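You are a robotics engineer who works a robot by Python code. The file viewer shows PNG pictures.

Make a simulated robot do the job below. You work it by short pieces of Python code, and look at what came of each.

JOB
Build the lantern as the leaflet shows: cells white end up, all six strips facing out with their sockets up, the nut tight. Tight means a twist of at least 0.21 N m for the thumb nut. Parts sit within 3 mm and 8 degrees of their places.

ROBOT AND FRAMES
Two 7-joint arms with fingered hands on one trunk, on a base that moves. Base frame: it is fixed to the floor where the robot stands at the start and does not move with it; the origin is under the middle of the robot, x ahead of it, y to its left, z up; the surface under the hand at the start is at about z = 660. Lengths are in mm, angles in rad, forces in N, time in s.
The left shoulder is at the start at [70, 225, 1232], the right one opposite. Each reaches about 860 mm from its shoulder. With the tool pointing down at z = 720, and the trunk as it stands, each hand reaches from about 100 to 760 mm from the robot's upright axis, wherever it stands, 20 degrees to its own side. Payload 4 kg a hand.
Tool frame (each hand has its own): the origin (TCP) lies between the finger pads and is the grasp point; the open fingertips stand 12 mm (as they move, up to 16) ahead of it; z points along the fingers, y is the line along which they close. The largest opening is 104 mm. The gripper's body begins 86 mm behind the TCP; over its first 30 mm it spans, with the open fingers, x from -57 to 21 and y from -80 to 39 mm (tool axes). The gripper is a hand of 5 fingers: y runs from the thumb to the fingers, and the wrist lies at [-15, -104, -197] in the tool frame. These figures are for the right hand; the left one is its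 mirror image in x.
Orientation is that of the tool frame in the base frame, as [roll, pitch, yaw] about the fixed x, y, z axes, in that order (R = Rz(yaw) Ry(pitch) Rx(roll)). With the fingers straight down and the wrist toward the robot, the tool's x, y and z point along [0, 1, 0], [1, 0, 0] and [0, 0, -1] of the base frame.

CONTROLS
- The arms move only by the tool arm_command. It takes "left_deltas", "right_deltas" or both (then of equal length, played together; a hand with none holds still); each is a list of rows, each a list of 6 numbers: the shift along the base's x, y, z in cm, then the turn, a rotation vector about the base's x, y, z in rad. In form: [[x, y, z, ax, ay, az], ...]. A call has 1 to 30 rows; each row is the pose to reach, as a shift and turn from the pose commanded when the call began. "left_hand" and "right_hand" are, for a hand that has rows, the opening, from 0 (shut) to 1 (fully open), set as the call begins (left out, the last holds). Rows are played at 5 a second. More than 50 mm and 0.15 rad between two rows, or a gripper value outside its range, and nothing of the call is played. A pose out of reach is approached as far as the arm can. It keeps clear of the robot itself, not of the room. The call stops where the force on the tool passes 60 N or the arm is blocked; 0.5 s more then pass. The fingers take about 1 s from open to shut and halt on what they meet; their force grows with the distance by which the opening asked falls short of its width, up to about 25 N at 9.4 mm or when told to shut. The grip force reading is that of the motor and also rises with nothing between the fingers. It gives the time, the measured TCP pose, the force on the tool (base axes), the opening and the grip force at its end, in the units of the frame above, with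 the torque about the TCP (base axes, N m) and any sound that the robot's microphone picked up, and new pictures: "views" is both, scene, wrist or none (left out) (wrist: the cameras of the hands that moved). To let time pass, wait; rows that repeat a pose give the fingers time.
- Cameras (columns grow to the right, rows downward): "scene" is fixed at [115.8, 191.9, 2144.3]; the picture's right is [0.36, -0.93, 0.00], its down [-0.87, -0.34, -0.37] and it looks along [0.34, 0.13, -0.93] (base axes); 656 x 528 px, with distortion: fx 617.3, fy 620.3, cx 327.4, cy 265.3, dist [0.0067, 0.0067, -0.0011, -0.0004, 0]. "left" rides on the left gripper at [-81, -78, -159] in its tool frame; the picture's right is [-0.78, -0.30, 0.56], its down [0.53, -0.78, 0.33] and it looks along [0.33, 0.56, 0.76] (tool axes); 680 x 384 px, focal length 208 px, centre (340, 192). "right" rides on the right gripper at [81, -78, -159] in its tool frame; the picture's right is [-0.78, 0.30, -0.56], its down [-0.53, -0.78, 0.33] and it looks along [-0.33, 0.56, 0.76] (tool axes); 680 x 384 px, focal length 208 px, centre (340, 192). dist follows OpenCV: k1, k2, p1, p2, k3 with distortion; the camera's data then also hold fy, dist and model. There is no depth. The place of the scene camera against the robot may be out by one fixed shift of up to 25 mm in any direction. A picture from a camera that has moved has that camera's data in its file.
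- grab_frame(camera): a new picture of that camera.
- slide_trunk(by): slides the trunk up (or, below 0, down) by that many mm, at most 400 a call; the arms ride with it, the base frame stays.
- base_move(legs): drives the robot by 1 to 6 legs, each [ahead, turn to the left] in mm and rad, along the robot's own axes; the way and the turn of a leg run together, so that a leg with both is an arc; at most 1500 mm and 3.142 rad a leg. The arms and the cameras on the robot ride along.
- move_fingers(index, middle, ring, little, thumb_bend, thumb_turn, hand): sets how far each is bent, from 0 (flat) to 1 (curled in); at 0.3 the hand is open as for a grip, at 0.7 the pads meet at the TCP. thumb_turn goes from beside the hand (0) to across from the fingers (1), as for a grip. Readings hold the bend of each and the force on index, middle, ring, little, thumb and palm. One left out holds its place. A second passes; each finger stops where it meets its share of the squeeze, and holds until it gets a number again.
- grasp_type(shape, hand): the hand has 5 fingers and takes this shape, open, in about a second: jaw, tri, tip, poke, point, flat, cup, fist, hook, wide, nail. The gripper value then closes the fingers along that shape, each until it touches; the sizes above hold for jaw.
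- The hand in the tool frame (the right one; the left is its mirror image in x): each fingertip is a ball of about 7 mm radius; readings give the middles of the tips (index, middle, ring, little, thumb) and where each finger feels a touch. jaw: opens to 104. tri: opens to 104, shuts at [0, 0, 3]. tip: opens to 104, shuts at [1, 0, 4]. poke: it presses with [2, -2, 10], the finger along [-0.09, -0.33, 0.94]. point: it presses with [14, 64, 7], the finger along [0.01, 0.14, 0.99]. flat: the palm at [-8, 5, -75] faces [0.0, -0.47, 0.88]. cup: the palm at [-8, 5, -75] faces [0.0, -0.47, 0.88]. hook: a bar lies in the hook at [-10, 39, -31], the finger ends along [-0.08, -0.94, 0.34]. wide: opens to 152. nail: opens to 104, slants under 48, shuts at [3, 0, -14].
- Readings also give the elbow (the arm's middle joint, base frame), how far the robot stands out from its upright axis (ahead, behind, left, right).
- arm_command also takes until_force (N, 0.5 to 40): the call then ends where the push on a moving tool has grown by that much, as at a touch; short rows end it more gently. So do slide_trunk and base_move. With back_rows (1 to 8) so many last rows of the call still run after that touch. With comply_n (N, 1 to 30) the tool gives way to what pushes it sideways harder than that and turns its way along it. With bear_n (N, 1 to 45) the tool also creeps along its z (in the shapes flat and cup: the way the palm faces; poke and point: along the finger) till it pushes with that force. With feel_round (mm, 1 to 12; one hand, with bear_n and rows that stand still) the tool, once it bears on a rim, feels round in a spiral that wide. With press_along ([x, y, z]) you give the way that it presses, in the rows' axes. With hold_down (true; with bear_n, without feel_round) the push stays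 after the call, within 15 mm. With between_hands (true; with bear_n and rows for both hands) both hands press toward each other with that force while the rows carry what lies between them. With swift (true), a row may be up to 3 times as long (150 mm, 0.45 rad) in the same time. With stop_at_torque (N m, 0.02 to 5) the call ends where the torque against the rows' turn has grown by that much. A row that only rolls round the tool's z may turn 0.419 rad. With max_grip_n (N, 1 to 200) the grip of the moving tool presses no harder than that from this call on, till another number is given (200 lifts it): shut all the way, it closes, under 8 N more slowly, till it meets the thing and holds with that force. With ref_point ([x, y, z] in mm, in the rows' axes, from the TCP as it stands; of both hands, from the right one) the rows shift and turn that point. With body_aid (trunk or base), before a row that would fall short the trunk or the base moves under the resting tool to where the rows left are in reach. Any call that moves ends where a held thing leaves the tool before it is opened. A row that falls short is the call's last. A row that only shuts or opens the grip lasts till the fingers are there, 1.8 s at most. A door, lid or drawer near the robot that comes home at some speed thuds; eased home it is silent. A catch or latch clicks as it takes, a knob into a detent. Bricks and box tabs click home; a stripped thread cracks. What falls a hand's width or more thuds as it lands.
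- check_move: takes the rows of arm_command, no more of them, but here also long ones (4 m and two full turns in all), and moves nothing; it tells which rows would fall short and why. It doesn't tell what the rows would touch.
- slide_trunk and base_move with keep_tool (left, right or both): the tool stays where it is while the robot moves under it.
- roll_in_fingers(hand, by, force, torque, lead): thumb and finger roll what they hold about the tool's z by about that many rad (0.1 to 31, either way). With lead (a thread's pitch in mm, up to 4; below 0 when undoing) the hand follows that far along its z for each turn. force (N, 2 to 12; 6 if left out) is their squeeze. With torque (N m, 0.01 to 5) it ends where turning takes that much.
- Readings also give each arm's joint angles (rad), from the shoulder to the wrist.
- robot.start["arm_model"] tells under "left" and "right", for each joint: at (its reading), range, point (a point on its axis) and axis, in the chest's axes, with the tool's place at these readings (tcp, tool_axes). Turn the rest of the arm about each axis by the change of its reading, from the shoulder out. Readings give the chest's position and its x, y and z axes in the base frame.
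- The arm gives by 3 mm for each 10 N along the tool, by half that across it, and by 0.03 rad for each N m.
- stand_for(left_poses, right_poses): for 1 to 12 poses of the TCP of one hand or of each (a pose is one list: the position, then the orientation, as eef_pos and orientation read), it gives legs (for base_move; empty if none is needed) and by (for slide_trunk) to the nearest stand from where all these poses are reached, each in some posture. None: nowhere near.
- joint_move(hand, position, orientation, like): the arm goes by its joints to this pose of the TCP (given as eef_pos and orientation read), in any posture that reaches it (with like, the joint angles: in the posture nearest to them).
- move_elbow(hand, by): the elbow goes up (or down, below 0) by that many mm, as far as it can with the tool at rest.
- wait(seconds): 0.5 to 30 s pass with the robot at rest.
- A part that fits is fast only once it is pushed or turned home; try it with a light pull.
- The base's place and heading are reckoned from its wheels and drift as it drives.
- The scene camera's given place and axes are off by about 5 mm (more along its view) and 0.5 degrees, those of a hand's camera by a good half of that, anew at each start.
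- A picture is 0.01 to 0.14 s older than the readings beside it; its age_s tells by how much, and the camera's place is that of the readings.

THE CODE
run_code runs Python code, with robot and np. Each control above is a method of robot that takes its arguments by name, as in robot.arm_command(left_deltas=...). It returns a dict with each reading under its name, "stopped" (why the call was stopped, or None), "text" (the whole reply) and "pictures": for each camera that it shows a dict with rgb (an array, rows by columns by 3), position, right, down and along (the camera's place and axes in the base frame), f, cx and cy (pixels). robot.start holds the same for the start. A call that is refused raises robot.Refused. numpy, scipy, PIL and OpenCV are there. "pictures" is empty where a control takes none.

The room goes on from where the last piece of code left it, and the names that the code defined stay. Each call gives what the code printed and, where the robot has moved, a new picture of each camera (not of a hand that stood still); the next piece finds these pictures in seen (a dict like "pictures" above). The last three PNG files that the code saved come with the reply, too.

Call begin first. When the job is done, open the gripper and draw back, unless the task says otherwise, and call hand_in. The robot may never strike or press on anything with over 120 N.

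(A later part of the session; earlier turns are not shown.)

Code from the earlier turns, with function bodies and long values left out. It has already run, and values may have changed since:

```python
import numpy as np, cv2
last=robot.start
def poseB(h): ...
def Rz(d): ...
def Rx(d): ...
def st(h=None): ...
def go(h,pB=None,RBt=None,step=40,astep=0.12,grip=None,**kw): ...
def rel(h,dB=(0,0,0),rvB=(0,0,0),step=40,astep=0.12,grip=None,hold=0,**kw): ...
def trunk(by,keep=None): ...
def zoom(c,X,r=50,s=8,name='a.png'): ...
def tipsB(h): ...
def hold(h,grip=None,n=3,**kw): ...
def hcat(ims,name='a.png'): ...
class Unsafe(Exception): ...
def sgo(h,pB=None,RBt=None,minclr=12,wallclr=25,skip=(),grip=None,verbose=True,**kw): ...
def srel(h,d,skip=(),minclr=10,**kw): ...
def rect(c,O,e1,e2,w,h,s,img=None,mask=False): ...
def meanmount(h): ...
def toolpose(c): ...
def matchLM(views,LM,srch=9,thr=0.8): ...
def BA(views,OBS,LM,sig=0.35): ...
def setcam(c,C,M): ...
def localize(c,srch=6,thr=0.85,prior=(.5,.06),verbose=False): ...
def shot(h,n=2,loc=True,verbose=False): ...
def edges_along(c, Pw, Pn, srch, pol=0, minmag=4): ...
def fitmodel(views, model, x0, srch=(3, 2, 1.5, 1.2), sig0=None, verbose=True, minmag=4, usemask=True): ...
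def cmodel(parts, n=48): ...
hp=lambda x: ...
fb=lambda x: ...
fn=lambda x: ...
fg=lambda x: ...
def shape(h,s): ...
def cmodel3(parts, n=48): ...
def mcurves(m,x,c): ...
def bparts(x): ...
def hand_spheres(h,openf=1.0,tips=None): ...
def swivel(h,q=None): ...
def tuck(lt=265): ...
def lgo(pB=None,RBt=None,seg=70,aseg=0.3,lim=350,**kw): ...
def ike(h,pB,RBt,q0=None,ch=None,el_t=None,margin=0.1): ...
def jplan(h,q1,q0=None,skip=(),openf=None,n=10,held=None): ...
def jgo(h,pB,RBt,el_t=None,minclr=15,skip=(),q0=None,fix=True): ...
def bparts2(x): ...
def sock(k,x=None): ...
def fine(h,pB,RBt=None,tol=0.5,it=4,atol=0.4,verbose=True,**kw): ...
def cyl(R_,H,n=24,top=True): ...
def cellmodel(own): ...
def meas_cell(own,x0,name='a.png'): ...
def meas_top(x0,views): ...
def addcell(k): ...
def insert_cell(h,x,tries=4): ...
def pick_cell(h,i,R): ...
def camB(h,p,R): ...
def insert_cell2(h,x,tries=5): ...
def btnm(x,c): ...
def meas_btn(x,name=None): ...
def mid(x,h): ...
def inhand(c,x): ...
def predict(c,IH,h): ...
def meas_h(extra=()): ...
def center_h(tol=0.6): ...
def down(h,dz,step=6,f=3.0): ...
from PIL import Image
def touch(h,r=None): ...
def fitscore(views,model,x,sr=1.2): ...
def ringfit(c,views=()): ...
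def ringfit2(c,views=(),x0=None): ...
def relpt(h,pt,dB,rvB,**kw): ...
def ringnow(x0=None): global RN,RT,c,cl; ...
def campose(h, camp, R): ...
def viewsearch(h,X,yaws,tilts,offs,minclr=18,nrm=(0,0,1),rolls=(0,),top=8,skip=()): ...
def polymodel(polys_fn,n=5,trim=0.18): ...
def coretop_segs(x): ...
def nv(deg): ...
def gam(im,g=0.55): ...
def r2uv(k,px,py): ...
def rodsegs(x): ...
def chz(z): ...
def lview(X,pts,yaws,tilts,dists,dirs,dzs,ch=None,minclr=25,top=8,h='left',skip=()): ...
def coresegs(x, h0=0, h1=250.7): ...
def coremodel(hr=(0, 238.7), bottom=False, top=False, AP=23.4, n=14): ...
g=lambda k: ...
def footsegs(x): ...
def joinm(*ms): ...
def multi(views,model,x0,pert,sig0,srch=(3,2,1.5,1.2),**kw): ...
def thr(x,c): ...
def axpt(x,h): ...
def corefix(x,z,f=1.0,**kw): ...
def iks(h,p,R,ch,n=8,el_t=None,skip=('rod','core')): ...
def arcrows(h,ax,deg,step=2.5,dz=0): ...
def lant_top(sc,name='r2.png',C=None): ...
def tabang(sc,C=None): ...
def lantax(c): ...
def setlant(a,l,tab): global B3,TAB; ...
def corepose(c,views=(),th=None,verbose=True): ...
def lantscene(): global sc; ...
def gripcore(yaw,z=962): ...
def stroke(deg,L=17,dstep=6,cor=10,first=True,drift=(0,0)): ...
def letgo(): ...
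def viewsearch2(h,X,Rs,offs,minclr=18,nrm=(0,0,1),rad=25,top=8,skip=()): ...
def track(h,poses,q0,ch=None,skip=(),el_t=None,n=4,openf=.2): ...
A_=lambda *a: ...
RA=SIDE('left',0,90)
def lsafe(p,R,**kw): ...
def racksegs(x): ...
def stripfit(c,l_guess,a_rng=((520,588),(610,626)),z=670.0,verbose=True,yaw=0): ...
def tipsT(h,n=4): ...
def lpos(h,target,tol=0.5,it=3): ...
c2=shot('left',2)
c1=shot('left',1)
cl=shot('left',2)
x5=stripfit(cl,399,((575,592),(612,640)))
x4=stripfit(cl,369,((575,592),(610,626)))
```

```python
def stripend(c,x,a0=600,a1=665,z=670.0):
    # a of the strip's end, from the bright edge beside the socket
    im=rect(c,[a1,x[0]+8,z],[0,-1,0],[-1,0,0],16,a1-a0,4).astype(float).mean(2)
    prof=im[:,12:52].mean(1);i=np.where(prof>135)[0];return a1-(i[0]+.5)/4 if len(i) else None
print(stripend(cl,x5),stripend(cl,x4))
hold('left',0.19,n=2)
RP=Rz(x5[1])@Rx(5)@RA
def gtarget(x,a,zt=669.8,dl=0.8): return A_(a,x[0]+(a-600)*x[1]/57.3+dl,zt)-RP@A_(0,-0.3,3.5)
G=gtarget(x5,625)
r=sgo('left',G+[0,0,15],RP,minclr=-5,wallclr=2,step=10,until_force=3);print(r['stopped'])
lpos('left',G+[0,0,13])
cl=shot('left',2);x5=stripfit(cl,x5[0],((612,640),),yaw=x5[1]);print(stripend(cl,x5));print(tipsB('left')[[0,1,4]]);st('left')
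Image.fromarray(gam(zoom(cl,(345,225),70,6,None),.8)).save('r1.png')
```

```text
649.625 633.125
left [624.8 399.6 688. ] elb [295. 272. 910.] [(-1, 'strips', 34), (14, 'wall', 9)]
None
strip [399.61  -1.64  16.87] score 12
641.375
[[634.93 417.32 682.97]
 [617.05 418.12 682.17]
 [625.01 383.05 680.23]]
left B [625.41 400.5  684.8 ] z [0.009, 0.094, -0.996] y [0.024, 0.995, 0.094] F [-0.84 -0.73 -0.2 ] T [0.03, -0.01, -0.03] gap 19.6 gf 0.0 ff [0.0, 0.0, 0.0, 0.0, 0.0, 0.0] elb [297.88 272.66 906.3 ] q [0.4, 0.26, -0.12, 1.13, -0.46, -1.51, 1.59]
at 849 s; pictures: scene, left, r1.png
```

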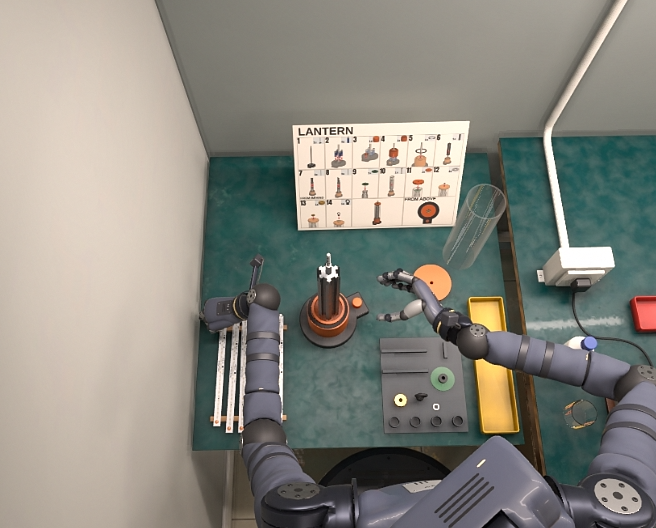

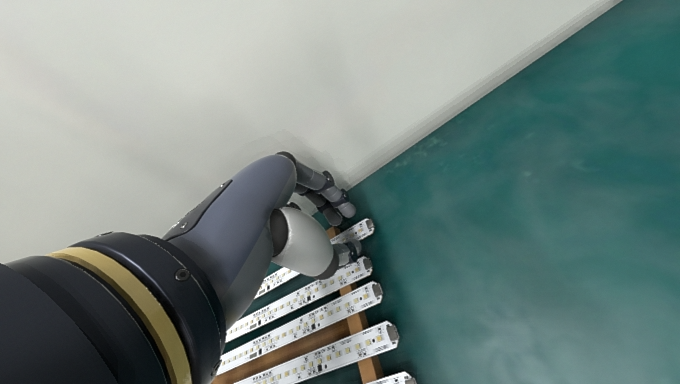

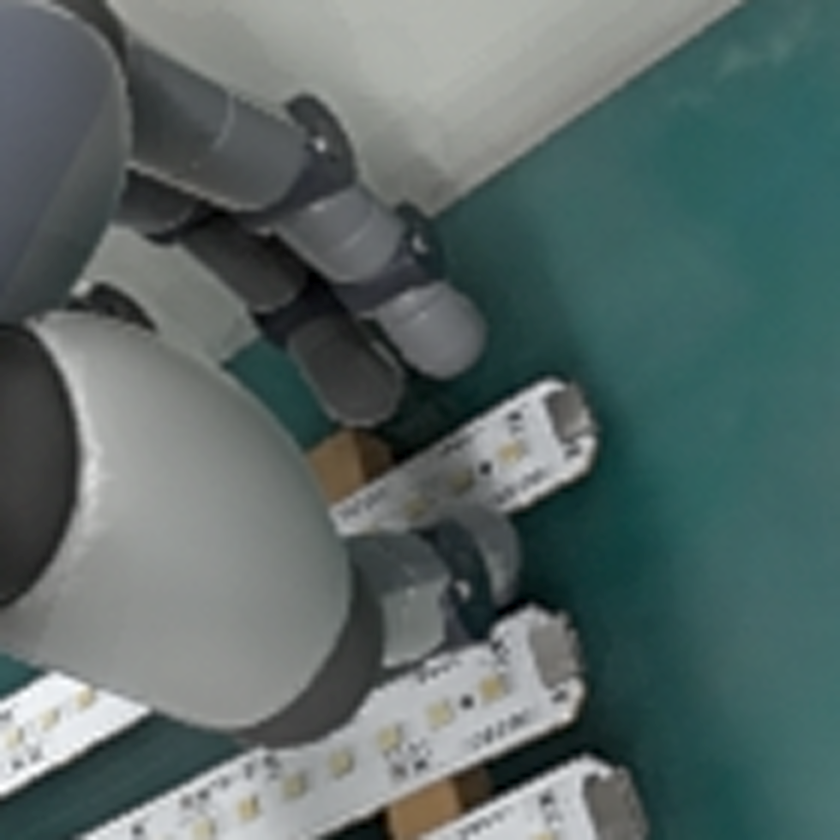

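```python
r=rel('left',[0,0,-11.6],step=1.5,until_force=2.0);print(r['stopped']);st('left');touch('left');print(tipsB('left')[[0,1,4]])
c0=shot('left',1)
r=hold('left',0.0,n=6,max_grip_n=10);touch('left');st('left')
c1=shot('left',2)
hcat([gam(zoom(k,(325,235),90,5,None),.8) for k in(c0,c1)],'r1.png')
```

```text
None
left B [625.25 401.43 673.7 ] z [0.009, 0.094, -0.996] y [0.024, 0.995, 0.094] F [-0.34  1.01 -0.8 ] T [-0.03, 0.01, 0.01] gap 19.6 gf 0.1 ff [0.0, 0.1, 0.1, 0.1, 0.0, 0.0] elb [296.79 267.92 906.5 ] q [0.41, 0.26, -0.12, 1.09, -0.46, -1.48, 1.61]
[] gap 19.6 ff [0.0, 0.1, 0.1, 0.1, 0.0, 0.0] tips [-9.1, 16.8, 3.5] [0.0, -17.8, 2.9]
[[634.77 418.25 671.87]
 [616.89 419.05 671.07]
 [624.86 383.98 669.13]]
[] gap 0.0 ff [0.1, 0.0, 0.0, 0.1, 0.1, 0.0] tips [-8.2, 2.9, 4.0] [0.2, -2.6, 2.3]
left B [625.43 401.35 673.6 ] z [0.008, 0.091, -0.996] y [0.024, 0.996, 0.091] F [ 0.48 -0.41 -0.1 ] T [-0.01, 0.02, 0.02] gap 0.0 gf 9.8 ff [0.1, 0.0, 0.0, 0.1, 0.1, 0.0] elb [296.79 267.92 906.5 ] q [0.41, 0.26, -0.12, 1.09, -0.46, -1.48, 1.61]
at 853 s; pictures: scene, left, r1.png
```

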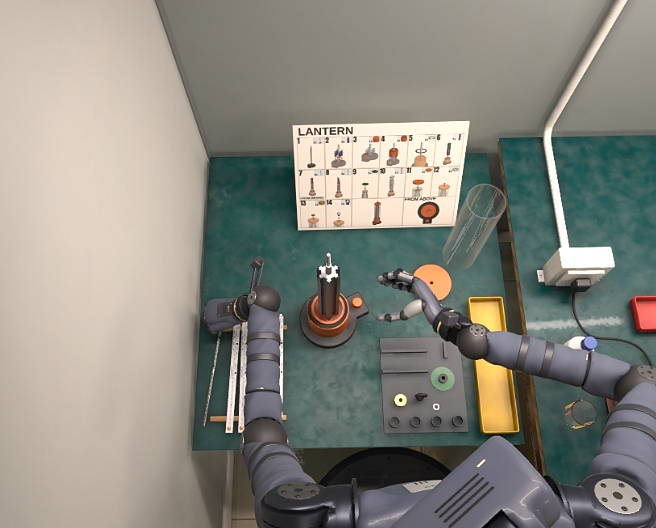

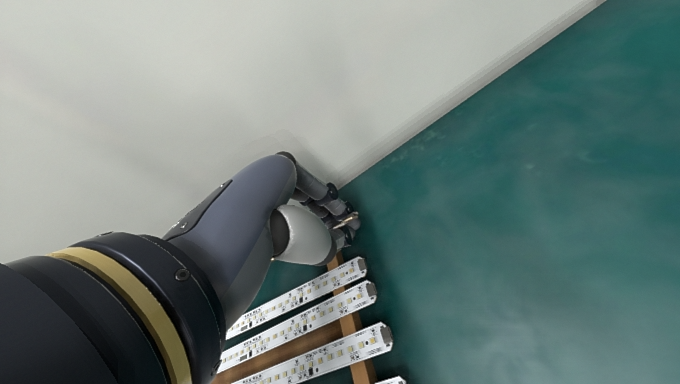

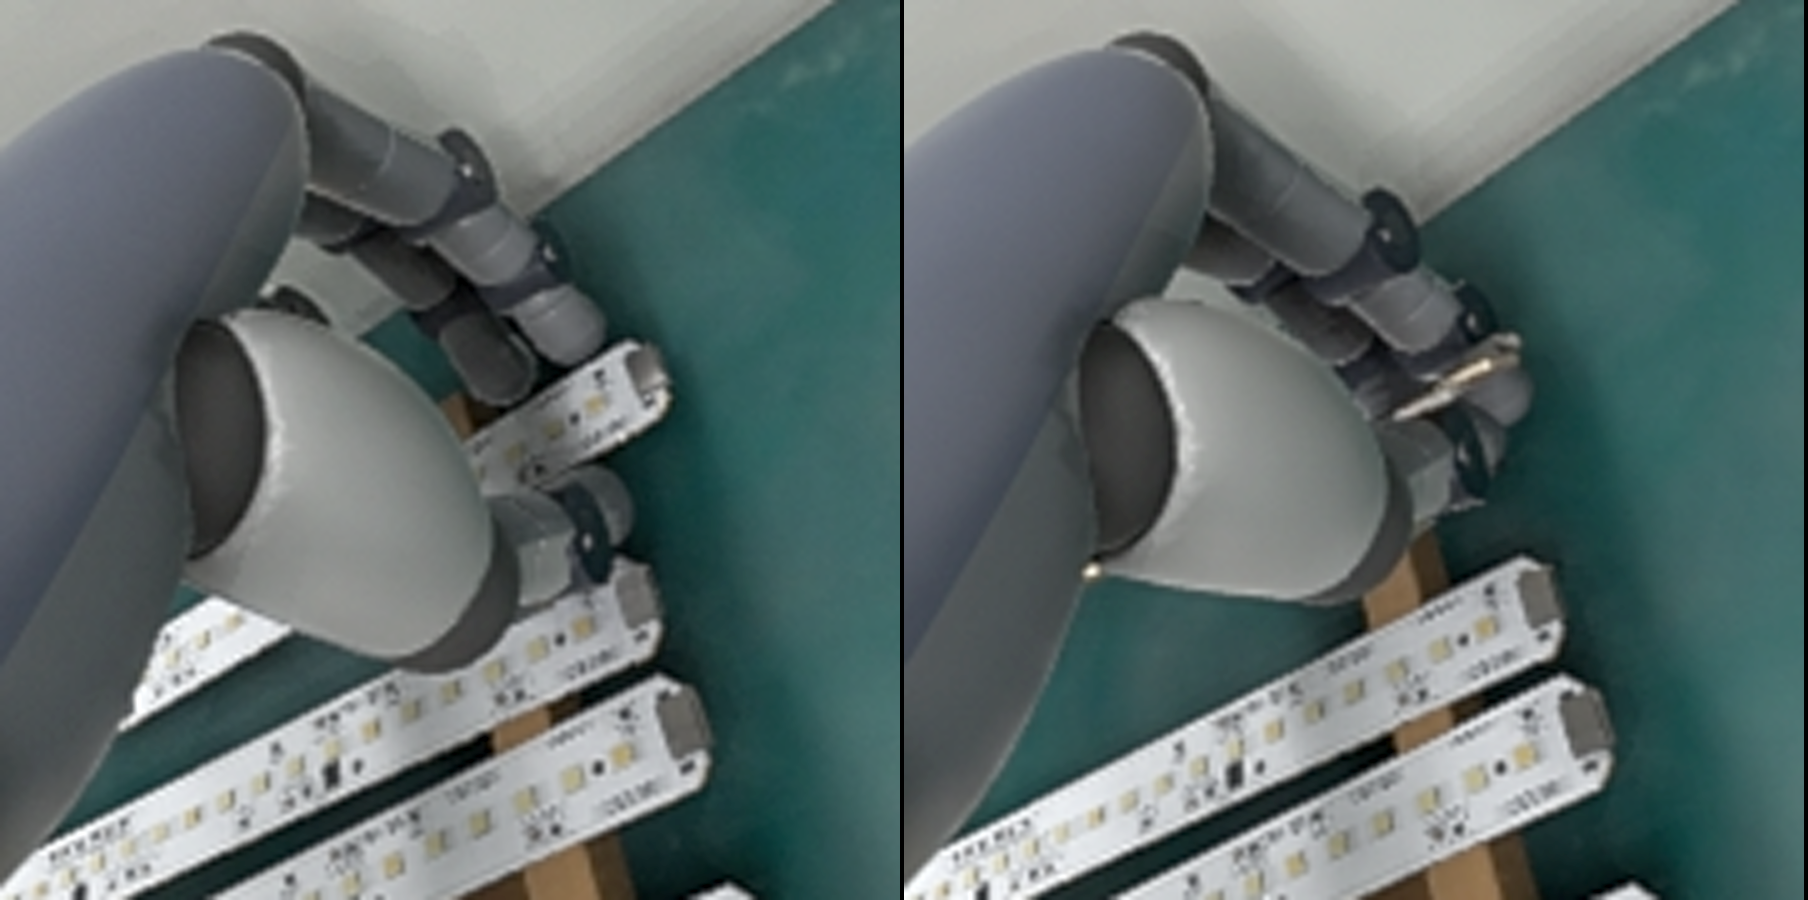

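```python
sc=shot('scene',4)
im=rect(sc,[680,480,668],[0,-1,0],[-1,0,0],200,360,3)
cl=shot('left',4)
hcat([im,gam(zoom(cl,(335,225),40,13,None),.7)],'r1.png')
```

```text
at 853 s; pictures: r1.png
```

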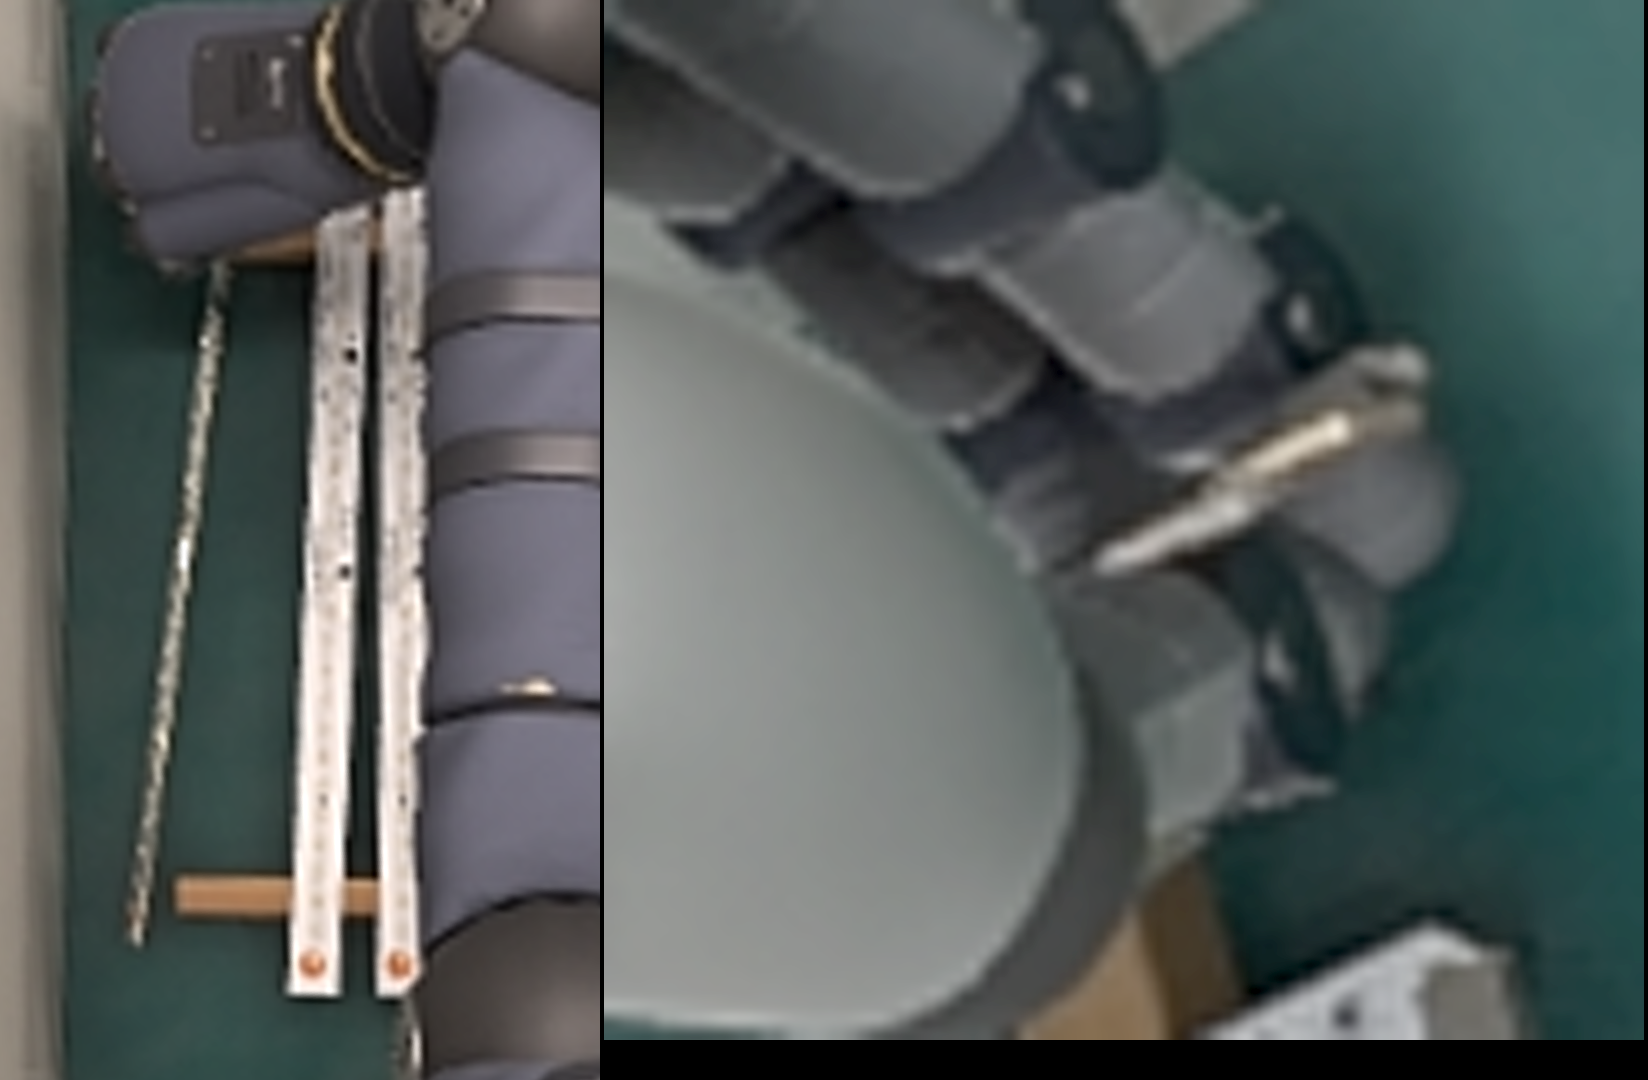

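```python
p,R=poseB('left')
r=rel('left',[0,0,7.3],np.radians([0,0,-5.5]),step=2,astep=0.03,hold=2);st('left')
c0=shot('left',1)
r=hold('left',0.1,n=4);touch('left');print(tipsB('left')[[0,1,4]])
c1=shot('left',2)
hcat([gam(zoom(k,(335,225),45,10,None),.7) for k in(c0,c1)],'r1.png')
```

```text
left B [625.44 401.89 680.4 ] z [0.017, 0.092, -0.996] y [0.125, 0.988, 0.093] F [ 0.69 -0.17 -0.4 ] T [-0.03, 0.0, -0.01] gap 0.0 gf 10.0 ff [0.0, 0.0, 0.0, 0.0, 0.1, 0.0] elb [281.53 284.16 904.6 ] q [0.36, 0.3, -0.15, 1.17, -0.41, -1.45, 1.54]
[] gap 9.5 ff [0.0, 0.0, 0.0, 0.0, 0.2, 0.1] tips [-8.7, 11.9, 4.2] [0.5, -12.6, 3.3]
[[635.92 413.14 677.17]
 [617.97 415.52 676.89]
 [623.73 390.01 675.73]]
at 856 s; pictures: scene, left, r1.png
```

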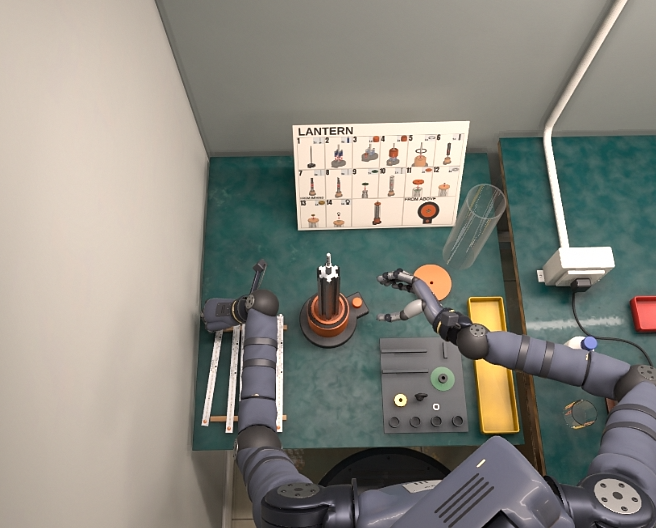

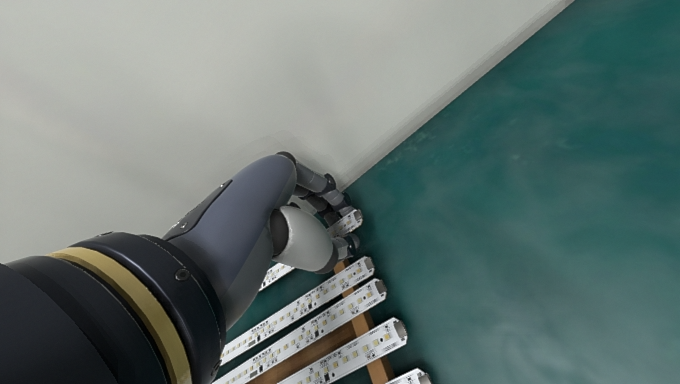

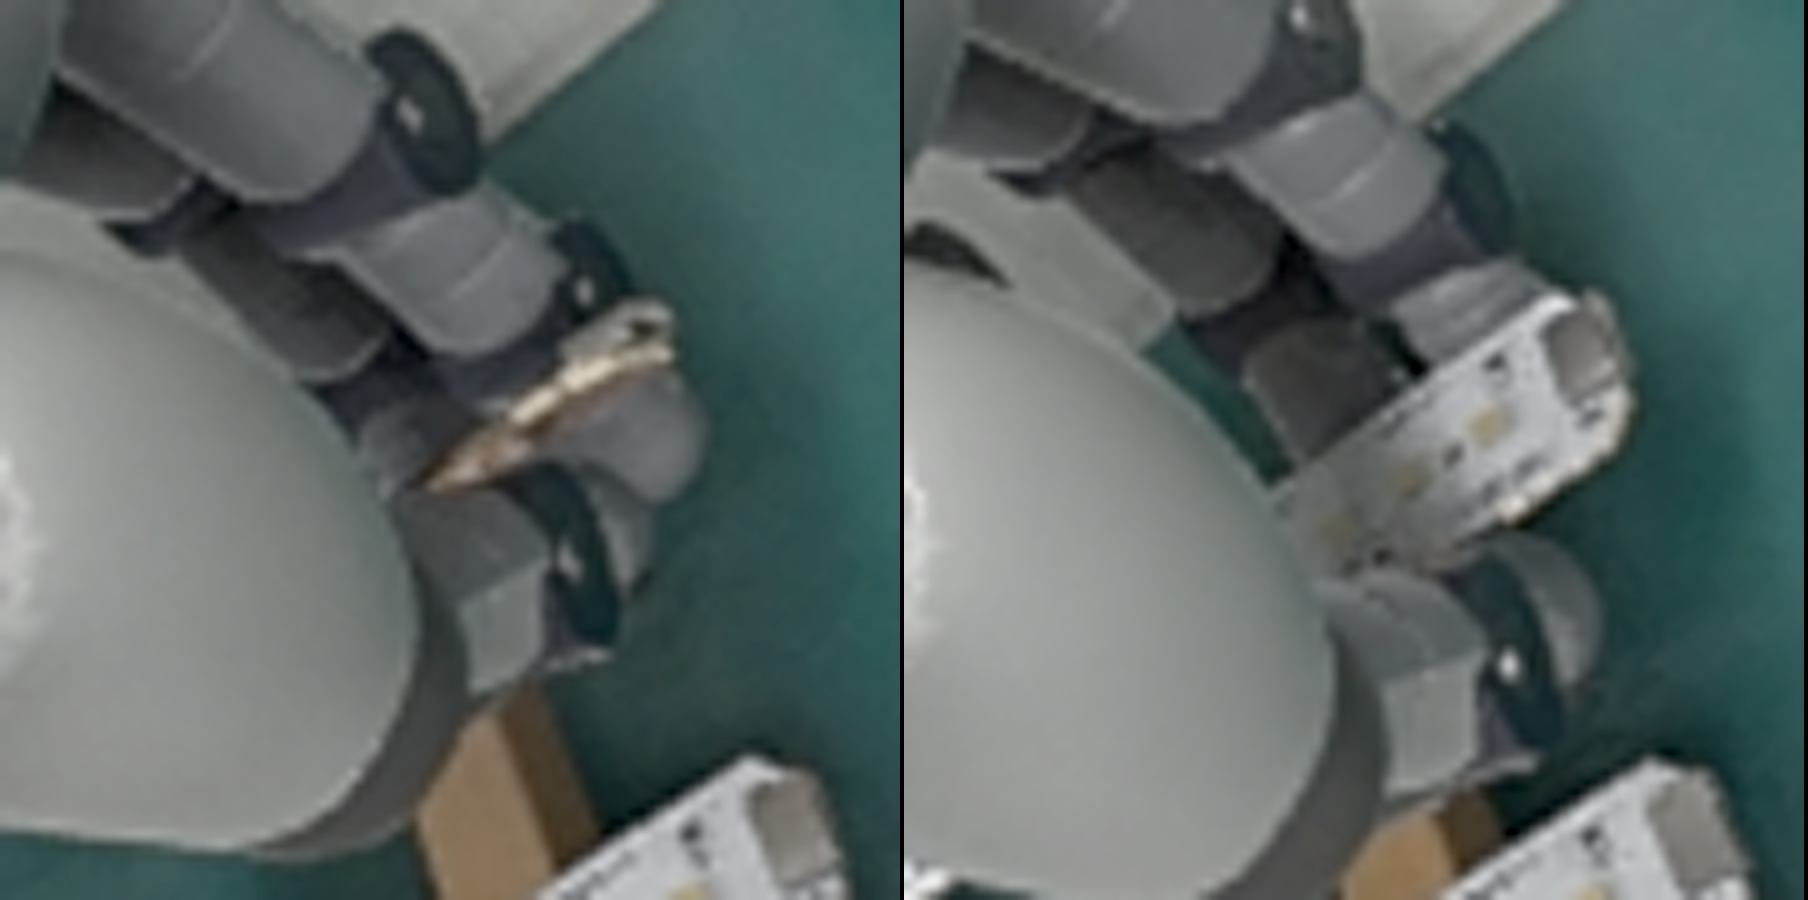

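```python
r=rel('left',[0,0,-6.5],step=2,hold=1,until_force=2)
r=hold('left',0.21,n=4);touch('left')
r=rel('left',[0,0,40],step=4,hold=1);touch('left')
cl=shot('left',2)
x5=stripfit(cl,403.5,((575,592),(612,640)),yaw=-7);x4=stripfit(cl,367,((575,592),(610,626)),yaw=-2)
r=rel('left',[-10,-30,25],step=10)
shape('left','nail')
NI=[]
for g in(0.45,0.3,0.2,0.15,0.05):
    hold('left',g,n=3);print(g,last['left_finger_gap'],last['left_fingertips'],last['left_bend']);NI.append(shot('left',1))
hcat([gam(zoom(k,(325,215),55,6,None),.7) for k in NI[0::2]],'r1.png')
```

```text
[] gap 20.9 ff [0.1, 0.0, 0.0, 0.1, 0.0, 0.0] tips [-9.2, 17.7, 4.2] [0.1, -18.5, 3.1]
[] gap 20.9 ff [0.0, 0.0, 0.0, 0.0, 0.0, 0.0] tips [-9.2, 17.7, 4.2] [0.1, -18.5, 3.1]
strip [405.32  -6.67  17.64] score 20
strip [364.29  -2.51  17.17] score 38
0.45 46.7 [[-1.6, 31.1, -14.1], [8.8, -3.3, -46.9], [24.9, -7.2, -55.9], [36.1, -8.0, -61.9], [-0.6, -30.9, -14.7]] [0.61, 0.93, 0.95, 0.96, 0.39, 1.0]
0.3 31.1 [[-2.2, 22.5, -13.8], [9.2, -2.7, -46.8], [24.7, -6.6, -55.1], [36.9, -8.1, -61.9], [-1.5, -23.2, -15.2]] [0.7, 0.93, 0.95, 0.96, 0.5, 1.0]
0.2 20.7 [[-3.5, 16.6, -14.0], [9.1, -3.6, -46.9], [24.7, -6.6, -55.1], [36.1, -7.7, -62.1], [-1.8, -18.2, -15.1]] [0.72, 0.93, 0.95, 0.96, 0.5, 1.0]
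0.15 15.7 [[-2.7, 14.3, -15.0], [9.1, -3.6, -46.9], [24.6, -7.4, -56.2], [36.4, -8.0, -61.8], [-2.6, -15.0, -14.8]] [0.73, 0.93, 0.95, 0.96, 0.5, 1.0]
0.05 5.4 [[-4.0, 9.9, -12.1], [9.1, -3.6, -46.9], [24.9, -7.2, -54.9], [36.2, -8.3, -61.2], [-2.8, -10.8, -14.6]] [0.74, 0.93, 0.95, 0.96, 0.5, 1.0]
at 870 s; pictures: scene, left, r1.png
```

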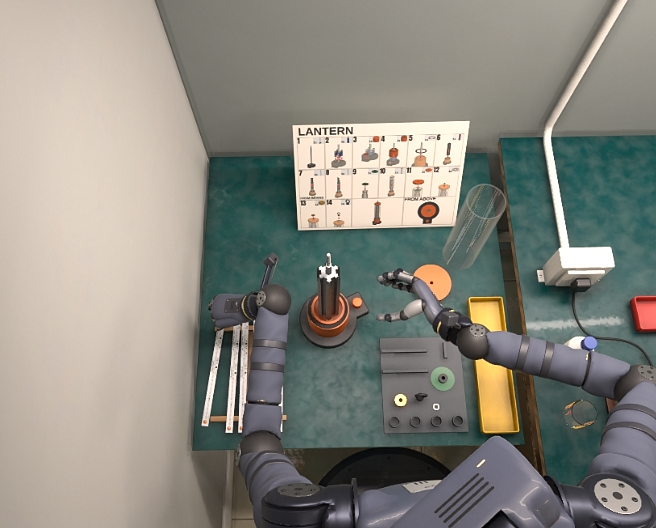

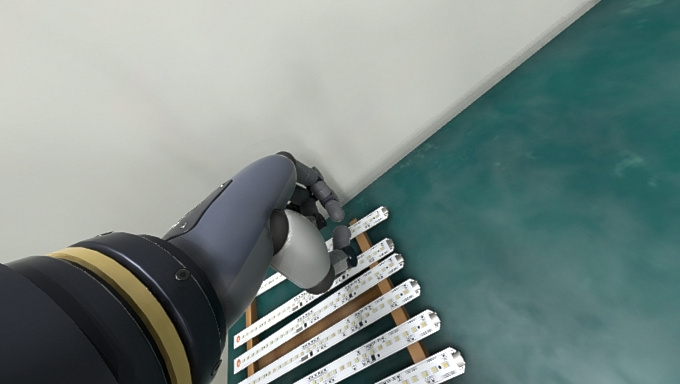

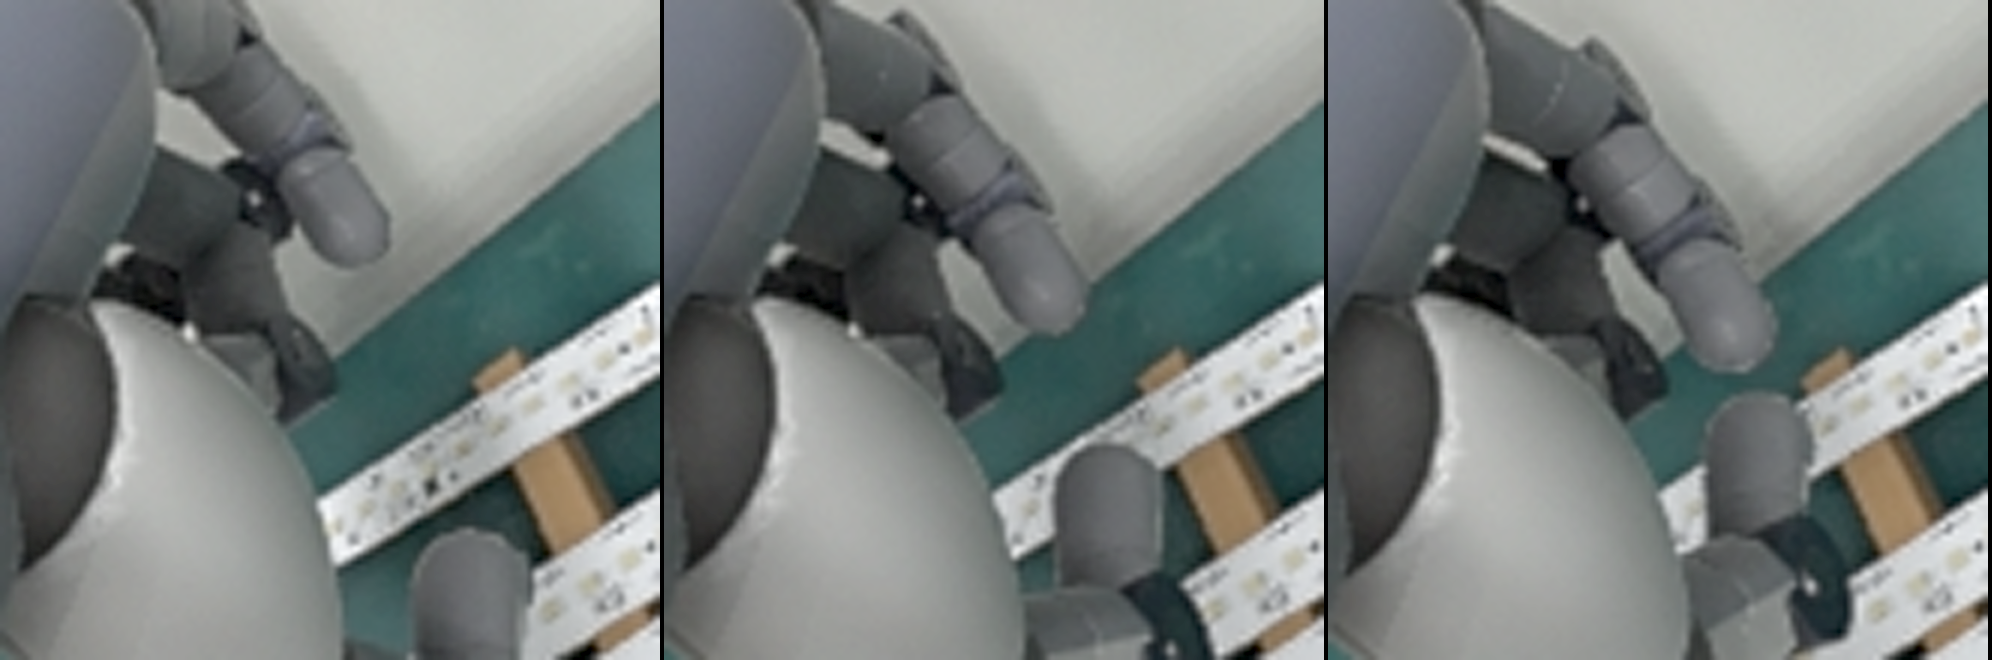

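```python
hold('left',0.2,n=3)
trunk(-40)
r=sgo('left',A_(680,375,672),RA,minclr=-5,wallclr=10,step=15,until_force=3);print(r['stopped'])
r=rel('left',[0,0,-24],step=1.5,until_force=2.0);print(r['stopped']);st('left');touch('left');print(tipsB('left')[[0,4]])
r=hold('left',None,n=3,bear_n=3);st('left');touch('left');print(tipsB('left')[[0,4]])
c0=shot('left',2)
r=rel('left',[0,0,25],step=5)
Image.fromarray(gam(zoom(c0,(325,225),55,8,None),.7)).save('r1.png')
```

```text
trunk None 1154.3
left [679.1 375.4 674.1] elb [355. 259. 901.] [(3, 'table', 6), (31, 'strips', 18)]
None
  >> stopped in row 16 (left hand): the force on the tool changed by as much as was asked; the commanded pose now lies on the row's line, as far along as the tool got
stopped in row 16 (left hand): the force on the tool changed by as much as was asked; the commanded pose now lies on the row's line, as far along as the tool got
left B [679.8  375.27 654.2 ] z [-0.001, -0.004, -1.0] y [0.0, 1.0, -0.004] F [0.06 0.41 0.5 ] T [-0.01, 0.01, -0.02] gap 21.0 gf 0.1 ff [1.0, 0.1, 0.0, 0.0, 0.0, 0.0] elb [360.98 254.66 903.3 ] q [0.63, 0.2, -0.11, 0.84, -0.41, -1.46, 1.6]
['left_touch: [[-7.2, 13.9, -5.4], -, -, -, -]'] gap 21.0 ff [1.0, 0.1, 0.0, 0.0, 0.0, 0.0] tips [-3.4, 18.2, -13.6] [-3.4, -17.5, -14.7]
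[[683.22 393.51 667.73]
 [683.2  357.82 668.96]]
left B [680.63 375.46 652.9 ] z [0.001, -0.004, -1.0] y [0.0, 1.0, -0.004] F [-0.81  0.66  2.6 ] T [0.02, -0.04, 0.07] gap 21.1 gf 0.0 ff [2.5, 0.0, 0.1, 0.1, 0.1, 0.0] elb [359.04 251.78 903.9 ] q [0.63, 0.2, -0.12, 0.83, -0.42, -1.45, 1.6]
['left_touch: [[-6.3, 15.2, -7.1], -, -, -, -]'] gap 21.1 ff [2.5, 0.0, 0.1, 0.1, 0.1, 0.0] tips [-2.7, 18.1, -13.6] [-3.4, -17.5, -14.7]
[[683.33 393.61 666.44]
 [684.01 358.01 667.67]]
at 882 s; pictures: scene, right, left, r1.png
```

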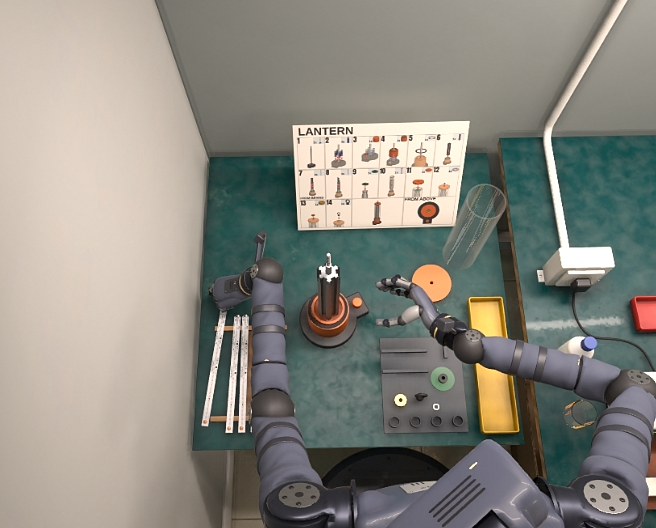

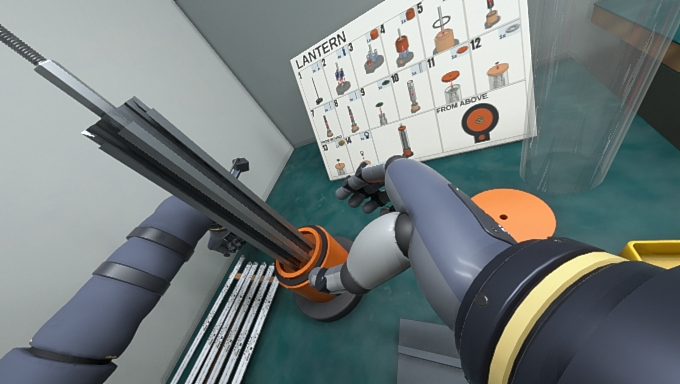

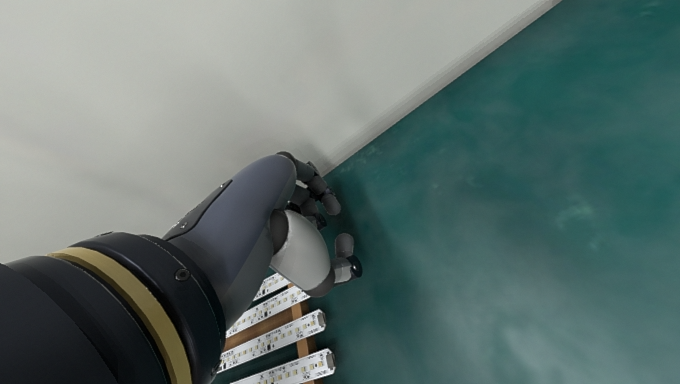

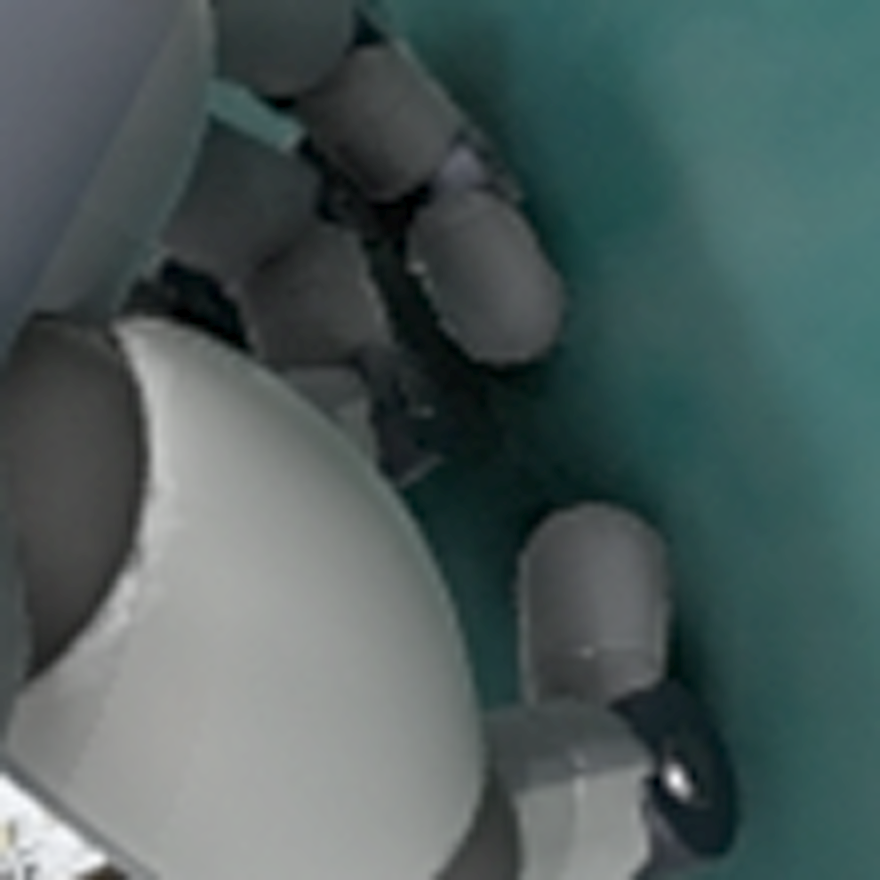

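```python
RP=Rz(-6.7)@Rx(2)@RA
hold('left',0.19,n=1)
r=sgo('left',A_(625,390,690),RP,minclr=-5,wallclr=2,step=15,until_force=3)
cl=shot('left',2);x5=stripfit(cl,405.3,((560,592),(612,640)),yaw=-6.7)
NT=A_(-3,0.2,-6.3)
G=A_(601.2,x5[0]+1.2*x5[1]/57.3,668.4)-RP@NT
r=go('left',G+[0,0,8],RP,step=8,until_force=3);print(r['stopped'])
print(lpos('left',G+[0,0,5]),G);print(tipsB('left')[[0,4]])
r=rel('left',[0,0,-8],step=1.0,until_force=2.0);print(r['stopped']);st('left');touch('left')
c0=shot('left',2)
Image.fromarray(gam(zoom(c0,(335,225),55,8,None),.7)).save('r1.png')
```

```text
left [625.2 388.1 690.4] elb [288. 279. 868.] [(1, 'strips', 34), (19, 'table', 34)]
strip [405.88  -6.83  16.8 ] score 13
None
[599.08 404.86 666.7 ] [598.22 406.11 662.1 ]
[[603.39 420.84 680.14]
 [600.28 386.52 680.71]]
  >> stopped in row 5 (left hand): the force on the tool changed by as much as was asked; the commanded pose now lies on the row's line, as far along as the tool got
stopped in row 5 (left hand): the force on the tool changed by as much as was asked; the commanded pose now lies on the row's line, as far along as the tool got
left B [598.91 404.17 665.4 ] z [0.002, 0.037, -0.999] y [0.121, 0.992, 0.037] F [ 0.29 -0.34  1.4 ] T [-0.05, -0.03, 0.02] gap 19.9 gf 0.1 ff [0.1, 0.1, 0.0, 0.0, 1.5, 0.0] elb [259.96 289.05 858.7 ] q [0.28, 0.31, -0.06, 1.37, -0.36, -1.54, 1.43]
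['left_touch: [-, -, -, -, [-3.5, -17.6, -7.2]]'] gap 19.9 ff [0.1, 0.1, 0.0, 0.0, 1.5, 0.0] tips [-2.3, 16.9, -12.8] [-3.4, -17.5, -14.7]
at 891 s; pictures: scene, left, r1.png
```

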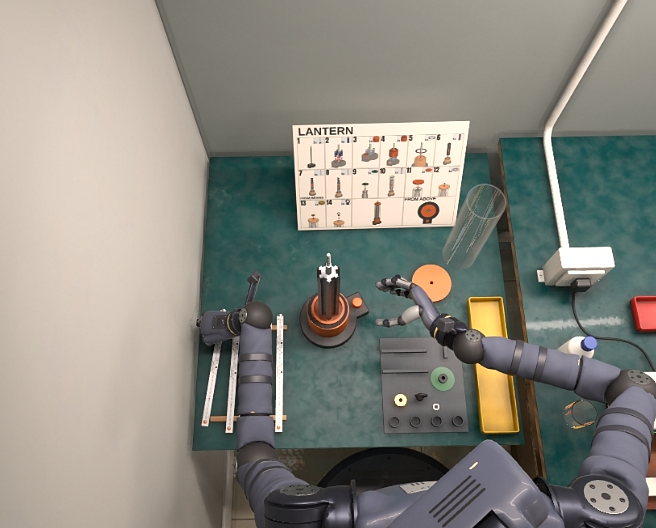

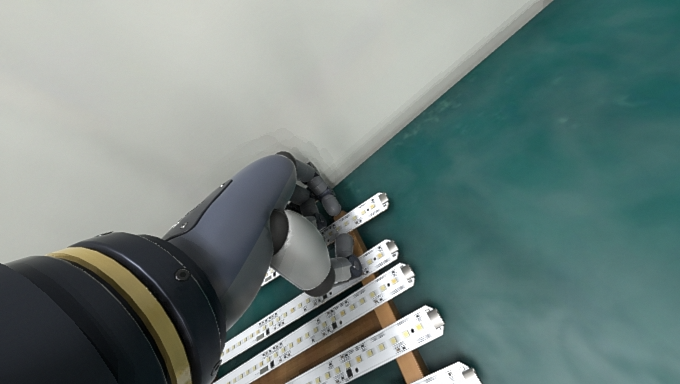

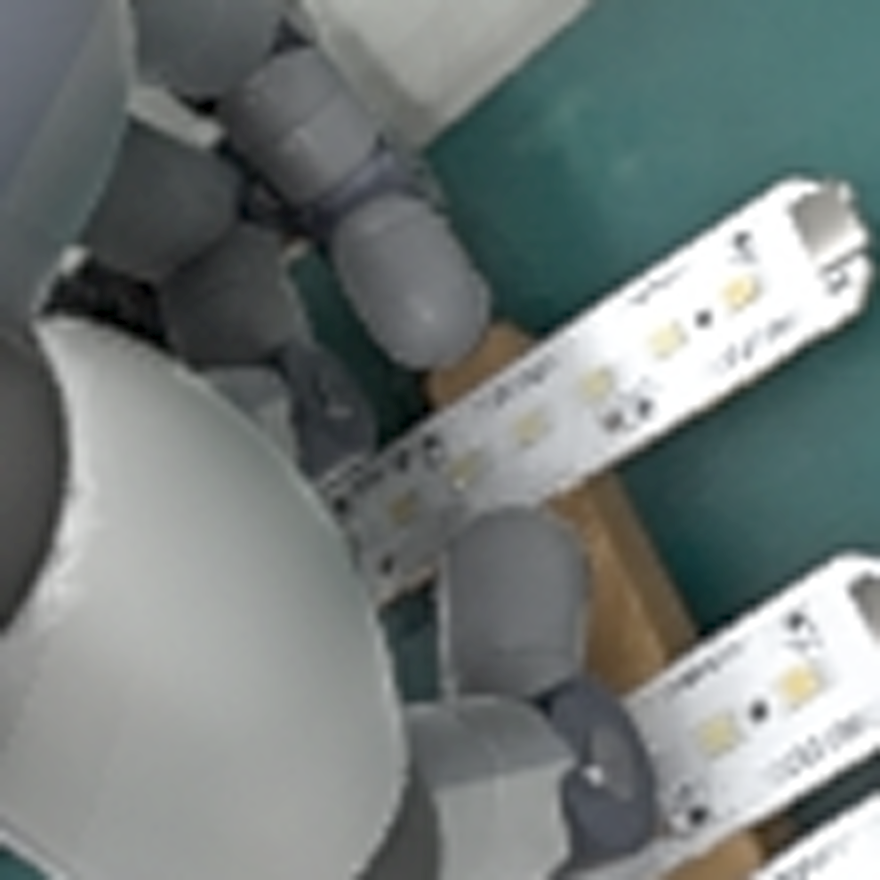

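```python
r=hold('left',None,n=2,bear_n=3);st('left');touch('left')
r=hold('left',0.0,n=6,bear_n=3,max_grip_n=5);st('left');touch('left')
c0=shot('left',2)
r=rel('left',[0,0,8],step=4,hold=2);print(r['stopped']);st('left');touch('left')
c1=shot('left',2)
hcat([gam(zoom(k,(325,230),60,7,None),.7) for k in(c0,c1)],'r1.png')
```

```text
left B [598.48 403.91 664.9 ] z [0.002, 0.037, -0.999] y [0.121, 0.992, 0.037] F [0.6 0.4 1.5] T [-0.02, -0.01, 0.01] gap 19.6 gf 0.1 ff [0.6, 0.0, 0.0, 0.0, 1.2, 0.1] elb [257.06 290.13 858.5 ] q [0.28, 0.31, -0.06, 1.37, -0.36, -1.54, 1.43]
['left_touch: [[-5.5, 13.1, -6.3], -, -, -, [-2.2, -17.2, -6.8]]'] gap 19.6 ff [0.6, 0.0, 0.0, 0.0, 1.2, 0.1] tips [-2.3, 16.9, -12.8] [-1.6, -16.9, -15.1]
left B [596.99 407.66 664.8 ] z [0.005, 0.038, -0.999] y [0.122, 0.992, 0.039] F [-0.46  0.19  2.8 ] T [0.04, -0.01, 0.0] gap 11.0 gf 4.9 ff [5.8, 0.0, 0.1, 0.0, 4.8, 0.0] elb [257.06 290.13 858.5 ] q [0.27, 0.31, -0.06, 1.37, -0.36, -1.54, 1.43]
['left_touch: [[-1.1, 7.8, -7.6], -, -, -, [1.1, -9.1, -7.8]]'] gap 11.0 ff [5.8, 0.0, 0.1, 0.0, 4.8, 0.0] tips [-4.3, 11.9, -12.8] [-3.4, -14.3, -15.2]
None
left B [598.02 404.64 670.4 ] z [0.003, 0.037, -0.999] y [0.123, 0.992, 0.037] F [-0.09  0.58  0.1 ] T [0.01, -0.01, 0.03] gap 10.2 gf 5.2 ff [4.3, 0.0, 0.0, 0.0, 4.1, 0.1] elb [257.1  290.23 860.5 ] q [0.27, 0.31, -0.05, 1.39, -0.36, -1.56, 1.42]
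['left_touch: [[-0.6, 6.7, -8.2], -, -, -, [0.5, -8.8, -8.0]]'] gap 10.2 ff [4.3, 0.0, 0.0, 0.0, 4.1, 0.1] tips [-4.3, 11.9, -12.8] [-3.4, -14.3, -15.2]
at 894 s; pictures: scene, left, r1.png
```

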